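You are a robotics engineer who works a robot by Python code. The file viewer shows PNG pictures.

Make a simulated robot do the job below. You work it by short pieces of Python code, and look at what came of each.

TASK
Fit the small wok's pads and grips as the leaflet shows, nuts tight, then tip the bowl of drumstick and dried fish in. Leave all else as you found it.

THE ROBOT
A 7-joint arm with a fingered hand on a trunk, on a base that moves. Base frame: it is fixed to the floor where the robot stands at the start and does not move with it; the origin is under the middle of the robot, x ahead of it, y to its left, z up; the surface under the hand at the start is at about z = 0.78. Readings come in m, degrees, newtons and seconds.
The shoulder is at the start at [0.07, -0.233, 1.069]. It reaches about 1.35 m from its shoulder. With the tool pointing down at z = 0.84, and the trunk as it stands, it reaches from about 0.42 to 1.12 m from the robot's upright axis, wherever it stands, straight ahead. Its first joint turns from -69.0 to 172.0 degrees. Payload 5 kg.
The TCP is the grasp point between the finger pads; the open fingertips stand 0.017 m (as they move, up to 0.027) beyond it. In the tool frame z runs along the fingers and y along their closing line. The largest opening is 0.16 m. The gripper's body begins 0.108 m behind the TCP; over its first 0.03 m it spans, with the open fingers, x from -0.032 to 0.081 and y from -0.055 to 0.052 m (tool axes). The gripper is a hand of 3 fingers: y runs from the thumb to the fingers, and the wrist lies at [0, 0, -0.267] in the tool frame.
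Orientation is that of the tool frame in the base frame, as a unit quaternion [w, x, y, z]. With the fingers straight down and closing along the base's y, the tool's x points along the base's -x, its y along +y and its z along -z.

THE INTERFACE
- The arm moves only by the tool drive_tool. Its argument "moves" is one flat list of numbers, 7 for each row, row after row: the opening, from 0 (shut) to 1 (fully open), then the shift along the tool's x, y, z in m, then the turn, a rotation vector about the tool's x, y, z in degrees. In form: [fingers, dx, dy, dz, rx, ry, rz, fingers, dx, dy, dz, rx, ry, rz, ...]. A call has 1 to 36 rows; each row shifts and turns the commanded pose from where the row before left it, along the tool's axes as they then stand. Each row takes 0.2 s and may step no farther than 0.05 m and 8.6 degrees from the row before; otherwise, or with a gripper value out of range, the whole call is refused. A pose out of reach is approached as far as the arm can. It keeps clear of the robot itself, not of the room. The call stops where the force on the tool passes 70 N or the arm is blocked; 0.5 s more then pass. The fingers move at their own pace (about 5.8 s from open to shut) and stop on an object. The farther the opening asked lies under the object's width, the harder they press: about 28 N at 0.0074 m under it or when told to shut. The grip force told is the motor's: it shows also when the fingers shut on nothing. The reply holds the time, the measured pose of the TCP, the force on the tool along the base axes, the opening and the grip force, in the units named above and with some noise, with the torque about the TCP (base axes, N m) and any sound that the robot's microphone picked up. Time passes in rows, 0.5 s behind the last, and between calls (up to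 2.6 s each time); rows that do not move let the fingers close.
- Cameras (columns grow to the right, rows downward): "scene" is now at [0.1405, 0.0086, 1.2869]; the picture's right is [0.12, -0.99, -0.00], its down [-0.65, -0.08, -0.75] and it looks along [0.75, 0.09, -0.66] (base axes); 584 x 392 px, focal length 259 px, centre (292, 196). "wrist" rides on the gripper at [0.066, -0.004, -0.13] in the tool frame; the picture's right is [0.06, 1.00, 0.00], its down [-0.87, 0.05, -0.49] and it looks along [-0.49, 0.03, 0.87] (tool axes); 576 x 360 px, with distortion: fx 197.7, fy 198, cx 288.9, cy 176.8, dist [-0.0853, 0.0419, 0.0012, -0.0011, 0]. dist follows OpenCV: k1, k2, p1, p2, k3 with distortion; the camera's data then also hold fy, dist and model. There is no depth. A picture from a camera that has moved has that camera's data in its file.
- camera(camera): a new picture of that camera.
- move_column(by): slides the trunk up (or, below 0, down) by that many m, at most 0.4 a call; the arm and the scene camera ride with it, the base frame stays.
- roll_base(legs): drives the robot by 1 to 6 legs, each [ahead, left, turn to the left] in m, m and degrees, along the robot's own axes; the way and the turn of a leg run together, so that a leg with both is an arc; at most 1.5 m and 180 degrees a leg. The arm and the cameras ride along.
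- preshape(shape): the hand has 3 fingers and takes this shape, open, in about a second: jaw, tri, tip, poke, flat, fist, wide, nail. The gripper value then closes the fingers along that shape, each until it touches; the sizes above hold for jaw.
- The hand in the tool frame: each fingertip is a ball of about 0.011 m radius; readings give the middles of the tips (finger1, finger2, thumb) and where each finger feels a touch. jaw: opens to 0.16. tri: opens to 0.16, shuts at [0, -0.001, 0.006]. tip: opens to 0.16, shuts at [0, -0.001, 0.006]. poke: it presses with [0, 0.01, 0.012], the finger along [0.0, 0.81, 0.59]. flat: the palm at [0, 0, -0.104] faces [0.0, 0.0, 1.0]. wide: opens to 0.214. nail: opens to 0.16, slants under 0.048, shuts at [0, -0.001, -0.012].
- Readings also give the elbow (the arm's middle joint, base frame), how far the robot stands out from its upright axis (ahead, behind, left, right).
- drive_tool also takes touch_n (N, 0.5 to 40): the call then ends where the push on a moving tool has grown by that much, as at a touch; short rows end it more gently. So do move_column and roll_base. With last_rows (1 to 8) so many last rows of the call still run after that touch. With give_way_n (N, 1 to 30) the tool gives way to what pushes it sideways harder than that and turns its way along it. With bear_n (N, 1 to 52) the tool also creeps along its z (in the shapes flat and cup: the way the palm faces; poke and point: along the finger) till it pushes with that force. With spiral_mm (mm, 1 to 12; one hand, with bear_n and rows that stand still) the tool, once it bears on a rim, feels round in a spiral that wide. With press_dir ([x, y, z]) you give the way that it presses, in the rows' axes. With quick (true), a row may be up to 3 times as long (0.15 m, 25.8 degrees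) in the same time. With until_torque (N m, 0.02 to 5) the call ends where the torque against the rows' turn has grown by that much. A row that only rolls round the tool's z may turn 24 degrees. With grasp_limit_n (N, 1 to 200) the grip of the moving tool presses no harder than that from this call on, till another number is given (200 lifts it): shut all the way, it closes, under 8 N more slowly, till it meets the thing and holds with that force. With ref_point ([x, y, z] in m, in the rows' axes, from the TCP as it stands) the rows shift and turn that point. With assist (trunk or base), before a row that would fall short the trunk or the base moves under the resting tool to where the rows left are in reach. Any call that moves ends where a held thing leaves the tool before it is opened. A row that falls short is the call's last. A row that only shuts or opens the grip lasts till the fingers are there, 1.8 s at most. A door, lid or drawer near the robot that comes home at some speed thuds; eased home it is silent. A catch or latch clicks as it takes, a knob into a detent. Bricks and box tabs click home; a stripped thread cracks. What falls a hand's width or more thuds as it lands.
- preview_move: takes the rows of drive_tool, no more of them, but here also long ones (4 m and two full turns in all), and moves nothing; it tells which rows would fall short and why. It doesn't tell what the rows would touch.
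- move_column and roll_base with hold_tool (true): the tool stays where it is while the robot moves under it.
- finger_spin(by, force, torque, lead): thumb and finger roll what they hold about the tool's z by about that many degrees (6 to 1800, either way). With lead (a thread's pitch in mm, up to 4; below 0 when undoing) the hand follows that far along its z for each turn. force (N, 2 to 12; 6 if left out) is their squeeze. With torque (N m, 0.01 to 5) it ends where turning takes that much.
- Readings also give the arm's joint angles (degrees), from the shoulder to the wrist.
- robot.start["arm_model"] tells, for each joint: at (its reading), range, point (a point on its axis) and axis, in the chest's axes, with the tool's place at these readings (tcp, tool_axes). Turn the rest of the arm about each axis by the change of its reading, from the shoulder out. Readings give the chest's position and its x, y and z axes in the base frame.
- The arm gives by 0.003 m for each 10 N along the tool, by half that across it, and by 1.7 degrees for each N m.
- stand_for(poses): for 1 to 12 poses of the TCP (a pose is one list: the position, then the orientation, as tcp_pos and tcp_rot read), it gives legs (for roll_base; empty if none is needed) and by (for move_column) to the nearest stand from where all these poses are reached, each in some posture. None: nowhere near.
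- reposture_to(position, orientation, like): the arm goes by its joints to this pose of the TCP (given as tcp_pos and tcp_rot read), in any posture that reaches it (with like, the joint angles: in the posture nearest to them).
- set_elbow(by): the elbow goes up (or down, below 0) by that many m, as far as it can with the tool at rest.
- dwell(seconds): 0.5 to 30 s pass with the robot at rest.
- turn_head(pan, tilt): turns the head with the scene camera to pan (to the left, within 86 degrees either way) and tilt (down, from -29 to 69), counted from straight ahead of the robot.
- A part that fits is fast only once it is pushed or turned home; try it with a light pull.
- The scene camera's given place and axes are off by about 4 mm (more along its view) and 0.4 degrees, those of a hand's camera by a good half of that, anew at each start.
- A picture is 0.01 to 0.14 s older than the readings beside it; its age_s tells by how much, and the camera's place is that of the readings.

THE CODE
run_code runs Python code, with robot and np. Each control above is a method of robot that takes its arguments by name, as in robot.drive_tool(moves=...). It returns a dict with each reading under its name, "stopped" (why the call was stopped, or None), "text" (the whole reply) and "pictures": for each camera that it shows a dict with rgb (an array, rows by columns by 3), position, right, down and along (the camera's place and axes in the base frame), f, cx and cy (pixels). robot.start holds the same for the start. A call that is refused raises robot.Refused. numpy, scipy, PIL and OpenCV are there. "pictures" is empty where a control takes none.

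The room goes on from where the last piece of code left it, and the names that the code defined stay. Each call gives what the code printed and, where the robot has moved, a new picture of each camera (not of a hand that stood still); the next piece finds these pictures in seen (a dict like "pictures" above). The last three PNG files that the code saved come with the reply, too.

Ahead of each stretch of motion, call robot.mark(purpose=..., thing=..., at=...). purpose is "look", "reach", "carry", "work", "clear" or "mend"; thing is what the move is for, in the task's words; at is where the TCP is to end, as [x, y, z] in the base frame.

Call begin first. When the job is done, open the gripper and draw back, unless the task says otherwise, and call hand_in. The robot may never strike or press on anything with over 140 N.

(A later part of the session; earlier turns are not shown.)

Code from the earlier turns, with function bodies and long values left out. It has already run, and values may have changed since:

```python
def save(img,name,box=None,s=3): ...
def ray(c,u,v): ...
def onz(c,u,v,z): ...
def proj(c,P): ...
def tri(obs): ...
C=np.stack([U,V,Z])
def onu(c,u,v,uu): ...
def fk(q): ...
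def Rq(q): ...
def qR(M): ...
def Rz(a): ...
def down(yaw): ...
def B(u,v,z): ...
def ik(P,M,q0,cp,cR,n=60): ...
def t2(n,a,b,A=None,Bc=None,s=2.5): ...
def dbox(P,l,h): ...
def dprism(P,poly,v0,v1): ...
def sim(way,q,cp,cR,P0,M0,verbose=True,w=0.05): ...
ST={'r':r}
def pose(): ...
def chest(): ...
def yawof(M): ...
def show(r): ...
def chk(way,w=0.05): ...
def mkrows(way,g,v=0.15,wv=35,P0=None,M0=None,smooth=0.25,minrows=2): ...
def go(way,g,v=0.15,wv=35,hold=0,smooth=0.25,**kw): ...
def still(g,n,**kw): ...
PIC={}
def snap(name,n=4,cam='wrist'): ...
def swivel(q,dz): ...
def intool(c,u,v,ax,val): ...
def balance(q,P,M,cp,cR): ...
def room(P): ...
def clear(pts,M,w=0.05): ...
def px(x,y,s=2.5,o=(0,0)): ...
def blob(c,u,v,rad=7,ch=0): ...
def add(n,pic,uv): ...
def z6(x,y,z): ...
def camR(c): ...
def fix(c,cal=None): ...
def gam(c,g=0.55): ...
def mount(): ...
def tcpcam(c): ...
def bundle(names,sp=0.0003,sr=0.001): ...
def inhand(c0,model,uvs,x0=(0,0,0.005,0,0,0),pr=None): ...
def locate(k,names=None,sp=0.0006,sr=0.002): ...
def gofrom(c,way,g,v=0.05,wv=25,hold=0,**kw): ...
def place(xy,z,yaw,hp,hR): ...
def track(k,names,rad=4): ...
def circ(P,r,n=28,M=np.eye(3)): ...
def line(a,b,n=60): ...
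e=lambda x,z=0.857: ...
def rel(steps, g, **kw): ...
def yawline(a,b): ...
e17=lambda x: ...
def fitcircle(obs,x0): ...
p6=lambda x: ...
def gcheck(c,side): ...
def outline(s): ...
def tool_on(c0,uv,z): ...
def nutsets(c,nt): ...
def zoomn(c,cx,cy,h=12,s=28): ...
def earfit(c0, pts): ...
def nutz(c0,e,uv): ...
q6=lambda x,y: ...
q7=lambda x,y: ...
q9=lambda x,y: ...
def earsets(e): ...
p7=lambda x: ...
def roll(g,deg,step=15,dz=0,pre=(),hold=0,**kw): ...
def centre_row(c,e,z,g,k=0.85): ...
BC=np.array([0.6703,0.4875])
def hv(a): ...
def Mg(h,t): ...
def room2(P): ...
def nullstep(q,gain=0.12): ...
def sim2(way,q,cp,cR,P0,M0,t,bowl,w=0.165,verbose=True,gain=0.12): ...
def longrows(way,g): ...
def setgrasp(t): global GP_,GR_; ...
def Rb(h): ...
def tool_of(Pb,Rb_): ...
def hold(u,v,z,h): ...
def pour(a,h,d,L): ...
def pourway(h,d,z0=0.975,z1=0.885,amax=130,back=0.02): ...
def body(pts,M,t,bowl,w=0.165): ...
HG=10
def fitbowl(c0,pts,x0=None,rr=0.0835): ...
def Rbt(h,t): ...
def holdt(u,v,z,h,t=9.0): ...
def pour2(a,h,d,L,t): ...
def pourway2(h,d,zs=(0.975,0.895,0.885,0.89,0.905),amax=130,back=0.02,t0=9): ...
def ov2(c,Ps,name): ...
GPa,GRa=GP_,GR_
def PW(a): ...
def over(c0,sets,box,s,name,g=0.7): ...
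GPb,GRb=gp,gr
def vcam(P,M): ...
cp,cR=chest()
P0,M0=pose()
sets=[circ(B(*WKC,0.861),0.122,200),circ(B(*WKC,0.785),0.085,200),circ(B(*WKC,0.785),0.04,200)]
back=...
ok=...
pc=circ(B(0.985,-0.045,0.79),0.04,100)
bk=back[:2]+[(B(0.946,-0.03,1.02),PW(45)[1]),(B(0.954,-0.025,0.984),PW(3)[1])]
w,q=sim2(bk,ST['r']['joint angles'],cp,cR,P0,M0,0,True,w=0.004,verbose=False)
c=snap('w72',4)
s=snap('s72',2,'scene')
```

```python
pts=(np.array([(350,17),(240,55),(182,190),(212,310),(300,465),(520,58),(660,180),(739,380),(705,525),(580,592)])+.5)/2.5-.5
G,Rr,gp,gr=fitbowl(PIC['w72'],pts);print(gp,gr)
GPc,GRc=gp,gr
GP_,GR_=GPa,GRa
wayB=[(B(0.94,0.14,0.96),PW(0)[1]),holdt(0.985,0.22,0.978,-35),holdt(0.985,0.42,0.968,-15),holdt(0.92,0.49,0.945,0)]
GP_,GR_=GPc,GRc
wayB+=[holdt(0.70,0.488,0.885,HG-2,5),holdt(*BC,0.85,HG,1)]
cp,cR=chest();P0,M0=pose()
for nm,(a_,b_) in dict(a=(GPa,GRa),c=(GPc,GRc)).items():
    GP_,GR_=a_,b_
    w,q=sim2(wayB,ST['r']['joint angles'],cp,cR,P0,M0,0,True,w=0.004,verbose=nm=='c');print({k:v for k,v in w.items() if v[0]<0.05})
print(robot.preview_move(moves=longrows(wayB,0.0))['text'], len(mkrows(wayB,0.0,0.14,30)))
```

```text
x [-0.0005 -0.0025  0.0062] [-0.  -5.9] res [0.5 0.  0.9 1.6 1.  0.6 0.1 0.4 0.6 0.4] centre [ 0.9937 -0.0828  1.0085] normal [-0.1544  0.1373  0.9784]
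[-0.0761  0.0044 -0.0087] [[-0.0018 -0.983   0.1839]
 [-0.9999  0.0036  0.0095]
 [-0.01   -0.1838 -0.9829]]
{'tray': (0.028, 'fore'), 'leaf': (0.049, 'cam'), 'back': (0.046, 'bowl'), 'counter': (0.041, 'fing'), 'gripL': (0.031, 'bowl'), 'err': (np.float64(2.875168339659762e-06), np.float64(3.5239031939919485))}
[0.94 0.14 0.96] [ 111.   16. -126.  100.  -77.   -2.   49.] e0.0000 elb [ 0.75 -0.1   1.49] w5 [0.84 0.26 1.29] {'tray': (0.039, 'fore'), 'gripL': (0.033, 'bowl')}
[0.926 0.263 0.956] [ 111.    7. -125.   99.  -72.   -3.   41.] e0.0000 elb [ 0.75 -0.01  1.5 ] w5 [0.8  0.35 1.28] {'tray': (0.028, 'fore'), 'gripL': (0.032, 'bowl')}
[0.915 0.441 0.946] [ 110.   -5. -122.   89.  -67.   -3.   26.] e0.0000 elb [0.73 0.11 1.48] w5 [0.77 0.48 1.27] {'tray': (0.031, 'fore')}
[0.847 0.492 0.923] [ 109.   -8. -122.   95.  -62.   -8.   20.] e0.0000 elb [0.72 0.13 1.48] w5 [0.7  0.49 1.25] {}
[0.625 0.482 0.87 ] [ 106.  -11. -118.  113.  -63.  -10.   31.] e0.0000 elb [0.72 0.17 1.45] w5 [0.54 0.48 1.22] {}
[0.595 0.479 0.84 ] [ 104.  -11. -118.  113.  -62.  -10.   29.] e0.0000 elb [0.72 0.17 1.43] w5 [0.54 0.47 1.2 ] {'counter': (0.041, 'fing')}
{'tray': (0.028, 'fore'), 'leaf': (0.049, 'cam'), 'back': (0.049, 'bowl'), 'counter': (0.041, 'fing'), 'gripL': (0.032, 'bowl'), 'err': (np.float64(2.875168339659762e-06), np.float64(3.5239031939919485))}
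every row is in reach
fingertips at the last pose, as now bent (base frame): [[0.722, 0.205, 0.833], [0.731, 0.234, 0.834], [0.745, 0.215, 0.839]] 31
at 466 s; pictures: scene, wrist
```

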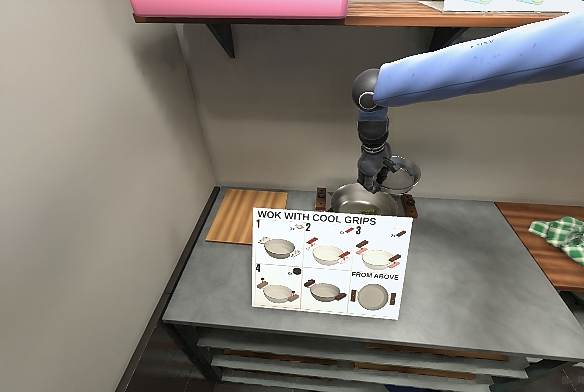

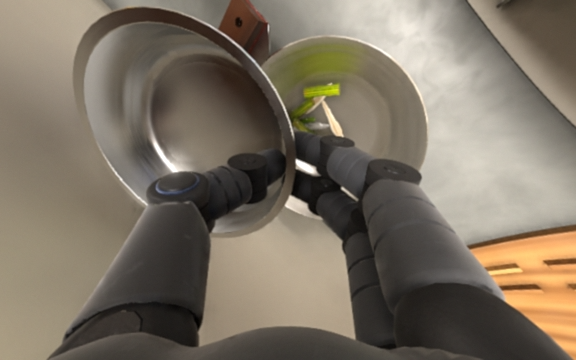

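```python
robot.mark(purpose="carry",thing="empty bowl back to its place",at=[float(x) for x in hold(*BC,0.8255,HG)[0]])
go(wayB,0.0,v=0.125,wv=30)
c=snap('w73',3)
P,M=tcpcam(c);Rr=M@GR_.T;G=P-Rr@GP_;print(C@G,C@Rr[:,2])
over(c,[circ(G,0.0835,120,Rr)],[0,0,576,360],2.5,'a.png')
```

```text
t 473.6 uvz [0.596  0.4782 0.8406] yaw 99.3 zax [ 0.192  0.041 -0.981] F [ 0.8  0.7 -2.1] T [-0.02  0.07  0.02] w 0.0006 g 25.8 q [103.1, -10.6, -117.5, 113.7, -63.0, -9.8, 29.7] elb [0.73 0.17 1.42] stop None
    fingertips: [[0.0156, 0.0076, 0.0051], [-0.0154, 0.0065, 0.0053], [0.0003, -0.0118, 0.0047]]
    touch: [[0.0167, 0.0012, 0.0067], [-0.0148, -0.0003, 0.0066], [-0.0002, -0.0046, 0.003]]
[0.6693 0.4872 0.8518] [-0.0126 -0.0016  0.9999]
at 474 s; pictures: scene, wrist, a.png
```

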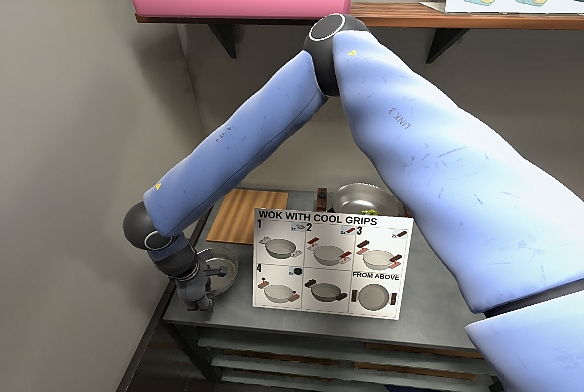

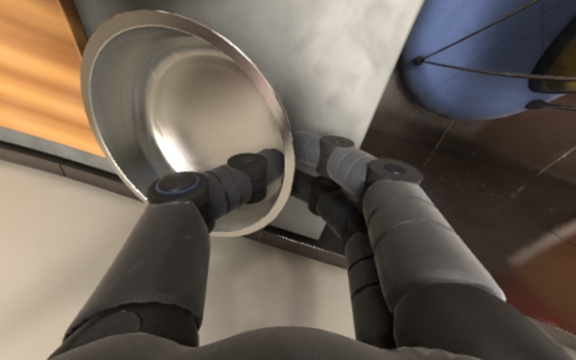

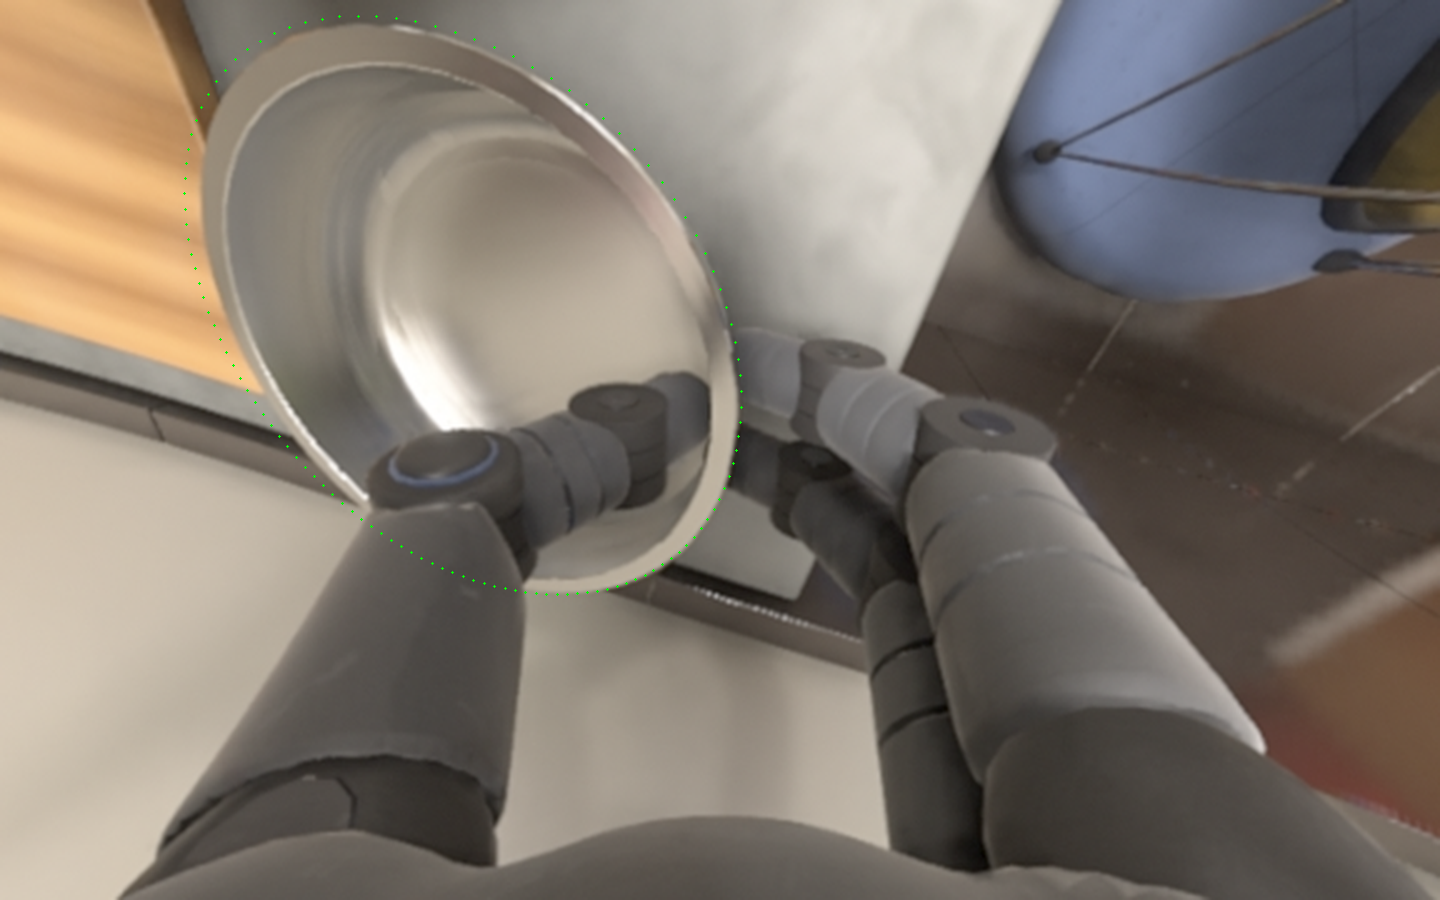

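```python
rel([(0,0,-0.004)]*5+[(0,0,-0.0015)]*8,0.0,touch_n=3)
c=snap('w74',3)
P,M=tcpcam(c);Rr=M@GR_.T;G=P-Rr@GP_;print(C@G,C@Rr[:,2])
over(c,[circ(B(*BC,0.8255),0.0835,120)],[0,0,576,360],2.5,'a.png')
```

```text
t 476.3 uvz [0.5946 0.481  0.8158] yaw 99.3 zax [ 0.191  0.044 -0.981] F [ 0.4  0.5 -1.2] T [ 0.01  0.07 -0.02] w 0.0006 g 26.4 q [101.3, -11.3, -119.4, 112.3, -61.8, -11.4, 29.1] elb [0.73 0.18 1.41] stop stopped in row 11: the force on the tool changed by as much as was asked; the commanded pose now lies on the row's line, as far along as the tool got
    fingertips: [[0.0152, 0.0092, 0.0054], [-0.0154, 0.0065, 0.0053], [0.0003, -0.0118, 0.0047]]
    touch: [[0.0159, 0.0004, 0.0061], [-0.0145, -0.0006, 0.0068], [-0.0007, -0.0046, 0.0032]]
    stopped in row 11: the force on the tool changed by as much as was asked; the commanded pose now lies on the row's line, as far along as the tool got
[0.6696 0.4895 0.8263] [-0.0136 -0.0033  0.9999]
at 476 s; pictures: scene, wrist, a.png
```

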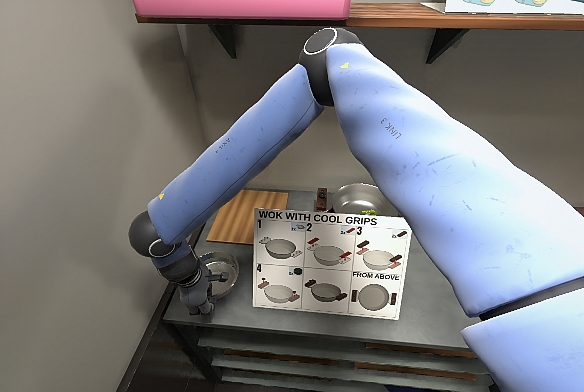

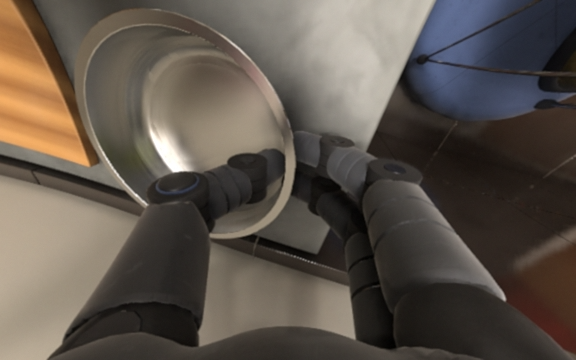

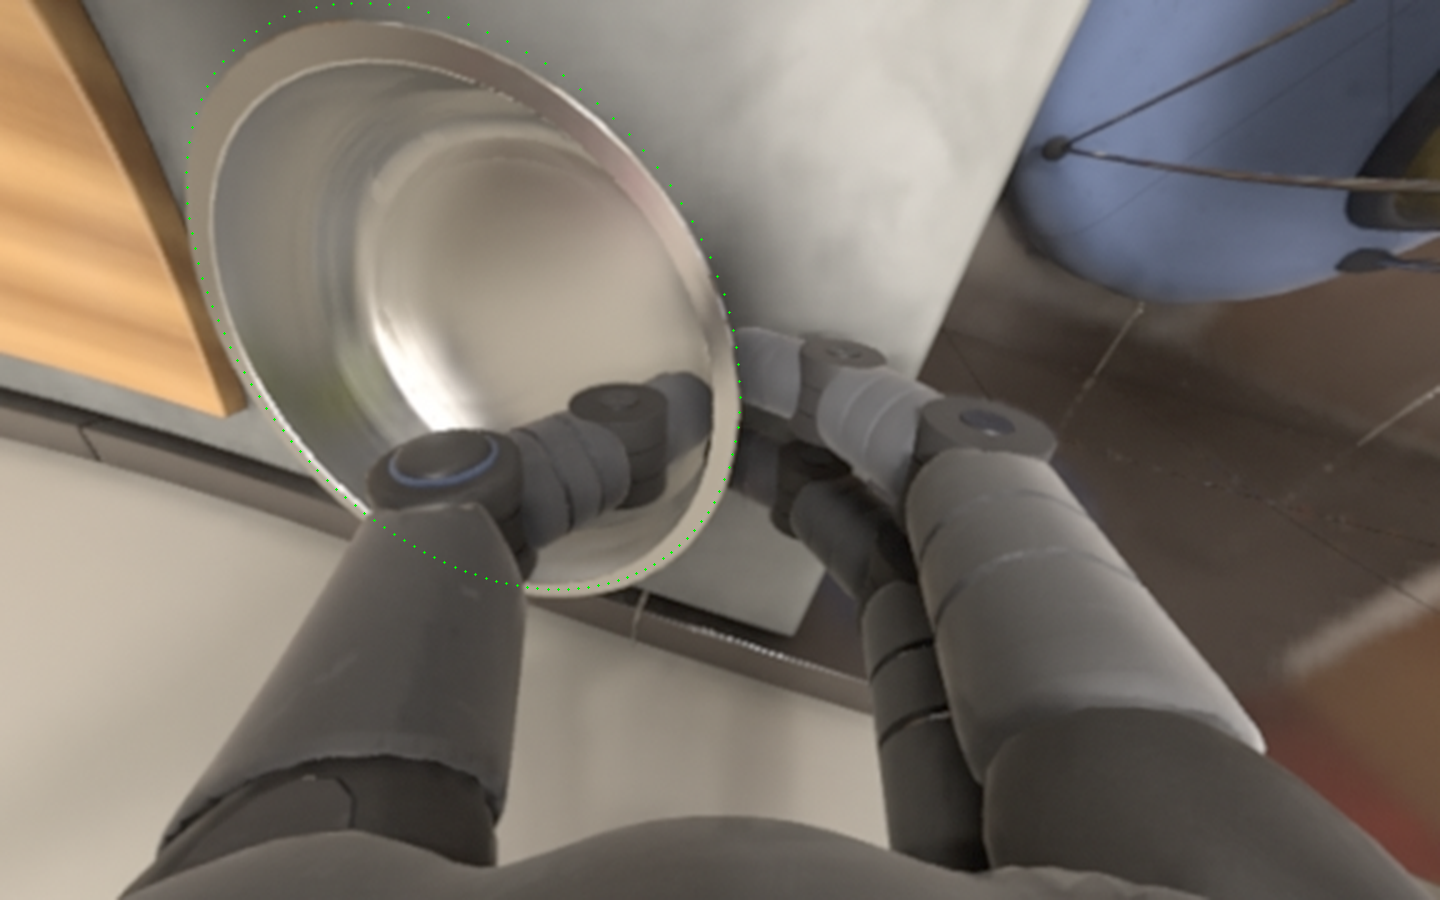

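```python
P,M=pose();cp,cR=chest()
wayR=[(P-0.07*M[:,2],M),(B(0.50,0.455,1.0),M)]
w,q=sim2(wayR,ST['r']['joint angles'],cp,cR,P,M,0,False,w=0.1,verbose=True);print(w)
print(robot.preview_move(moves=longrows(wayR,0.0))['text'])
assert w['err'][0]<0.002 and min(w[k][0] for k in('tray','shelf','leaf','left'))>0.03
robot.mark(purpose="clear",thing="bowl",at=[float(x) for x in wayR[-1][0]])
still(0.036/0.214,2)
assert ST['r']['width']>0.025
go(wayR,lambda s:0.036/0.214 if s<0.2 else 0.42,v=0.09)
c=snap('w75',3)
over(c,[circ(B(*BC,0.8255),0.0835,120)],[0,0,576,360],2.5,'a.png')
s=snap('s75',3,'scene');save(s['rgb'],'b.png',None,2.5);save(s['rgb'],'c.png',(300,160,440,240),9)
```

```text
[0.581 0.478 0.884] [ 106.  -10. -114.  116.  -64.   -7.   32.] e0.0000 elb [0.72 0.16 1.46] w5 [0.52 0.47 1.24] {'counter': (0.042, 'fing')}
[0.5   0.455 1.   ] [ 115.  -10. -102.  127.  -69.    1.   44.] e0.0000 elb [0.69 0.16 1.54] w5 [0.43 0.44 1.35] {}
{'shelf': (0.111, 'elb'), 'tray': (0.048, 'elb'), 'br1': (0.255, 'elb'), 'br2': (0.292, 'elb'), 'leaf': (0.113, 'cam'), 'back': (0.336, 'elb'), 'left': (0.1, 'w5'), 'counter': (0.042, 'fing'), 'wok': (0.452, 'cam'), 'gripL': (0.397, 'fing'), 'gripR': (0.603, 'elb'), 'bowlrim': (0.052, 'fing'), 'err': (np.float64(2.2981307792070284e-06), np.float64(2.675019540972457))}
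every row is in reach
fingertips at the last pose, as now bent (base frame): [[0.625, 0.217, 0.993], [0.633, 0.246, 0.993], [0.648, 0.227, 0.998]]
t 478.5 uvz [0.5955 0.4816 0.8164] yaw 99.3 zax [ 0.194  0.042 -0.98 ] F [0.8 0.3 0.7] T [0.01 0.04 0.01] w 0.0366 g 0.0 q [101.2, -11.4, -119.5, 112.2, -61.8, -11.5, 29.0] elb [0.73 0.18 1.41] stop None
    mean force: [-0.15, -0.03, 0.1]
    fingertips: [[0.0157, 0.0283, 0.0057], [-0.0158, 0.0277, 0.0064], [-0.0004, -0.0297, 0.0052]]
t 481.4 uvz [0.5025 0.453  1.0016] yaw 99.8 zax [ 0.184  0.046 -0.982] F [-0.5  0.4  0.3] T [-0.04 -0.03 -0.02] w 0.0889 g 0.0 q [115.2, -9.5, -102.3, 127.7, -69.2, 1.4, 43.8] elb [0.69 0.16 1.55] stop None
    fingertips: [[0.0153, 0.0548, 0.0054], [-0.0155, 0.0558, 0.0061], [0.0006, -0.0573, 0.0048]]
at 481 s; pictures: scene, wrist, a.png, b.png, c.png
```

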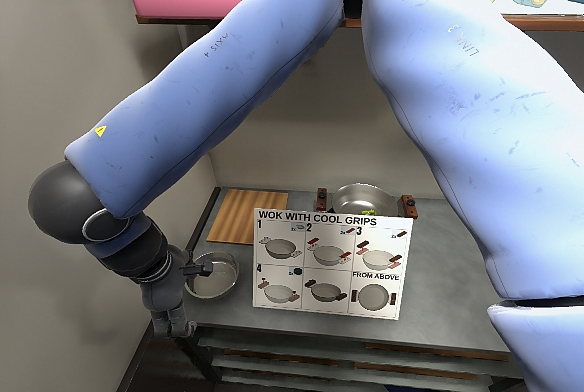

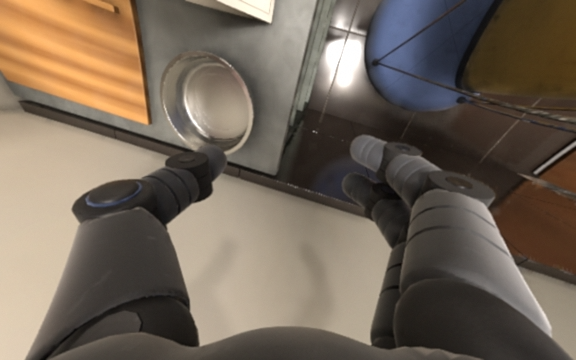

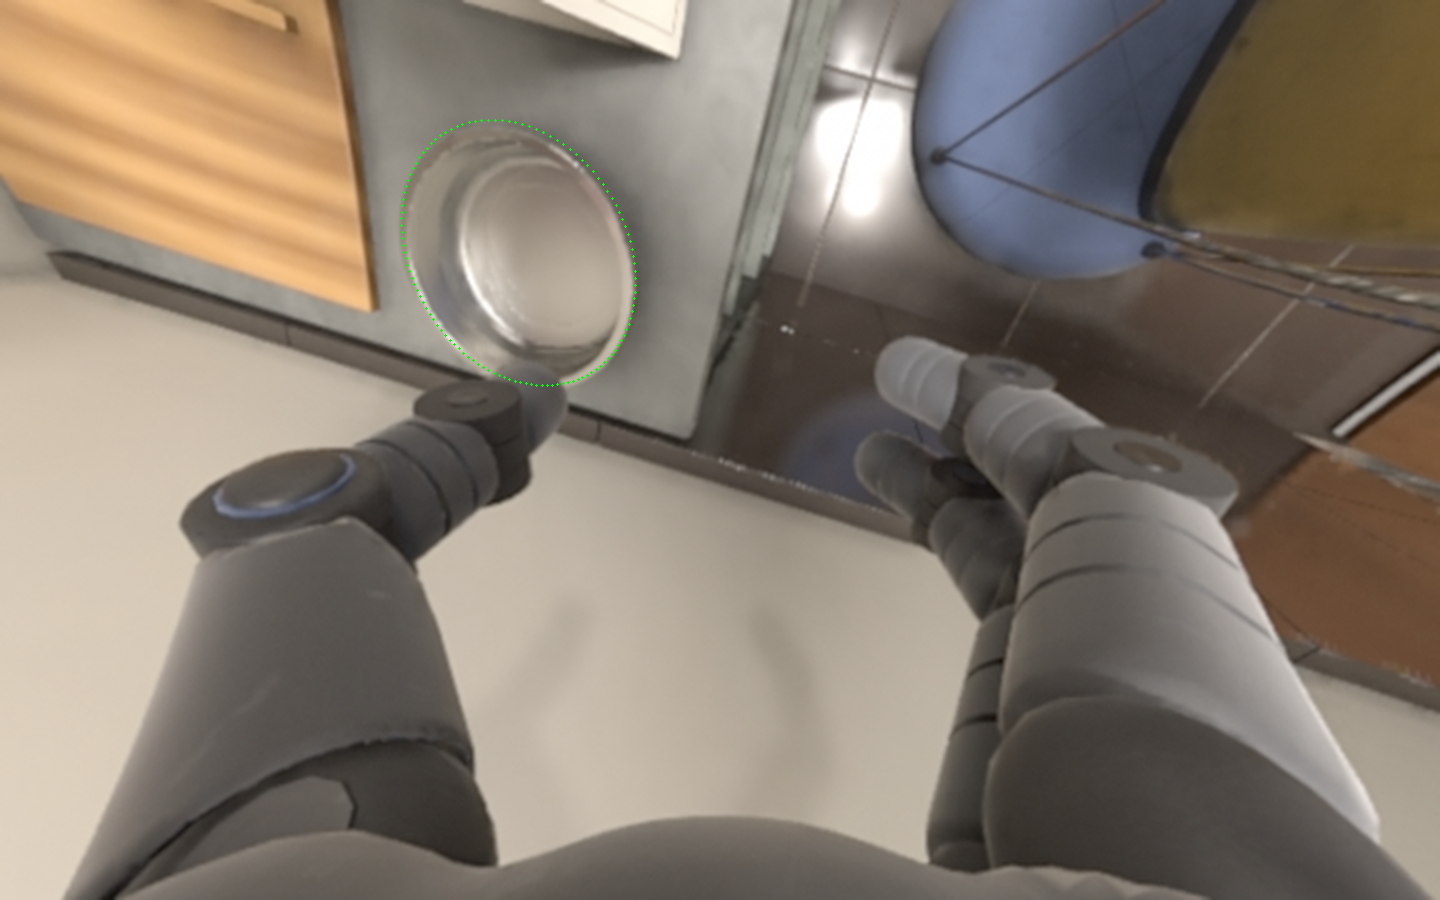

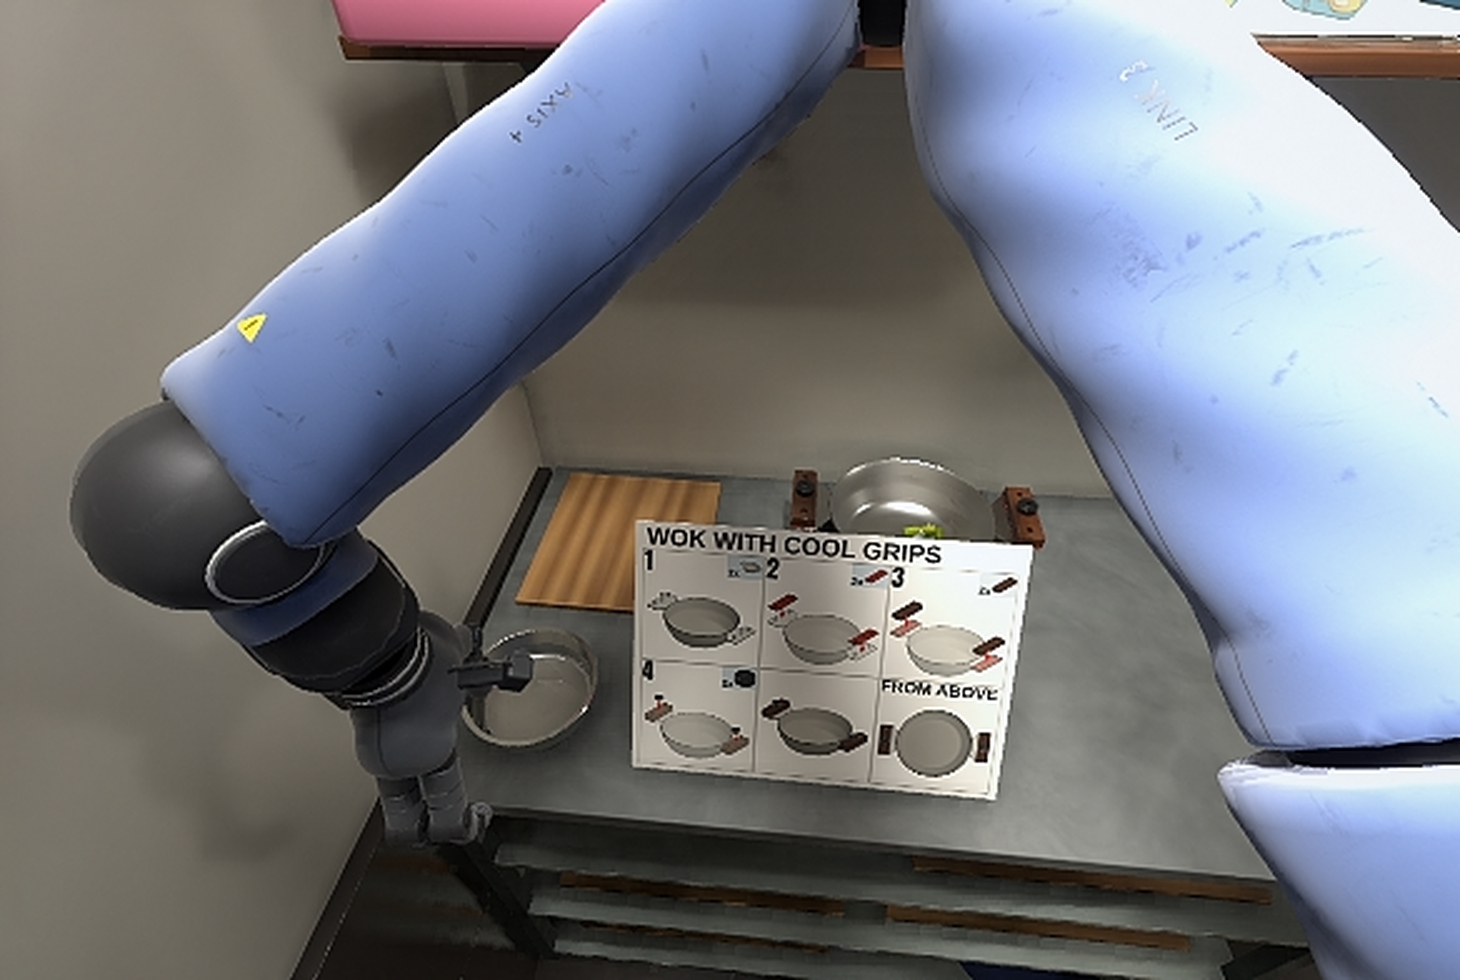

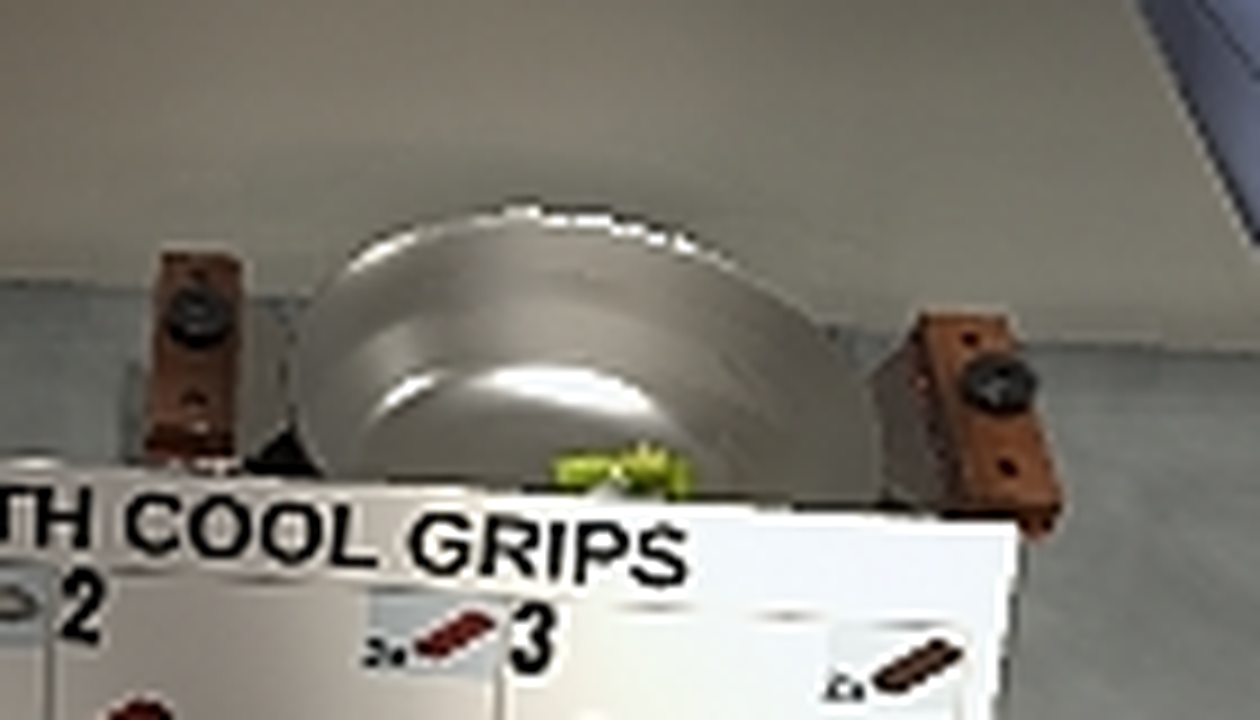

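Request:
hand_in()

```text
Handed in.
```

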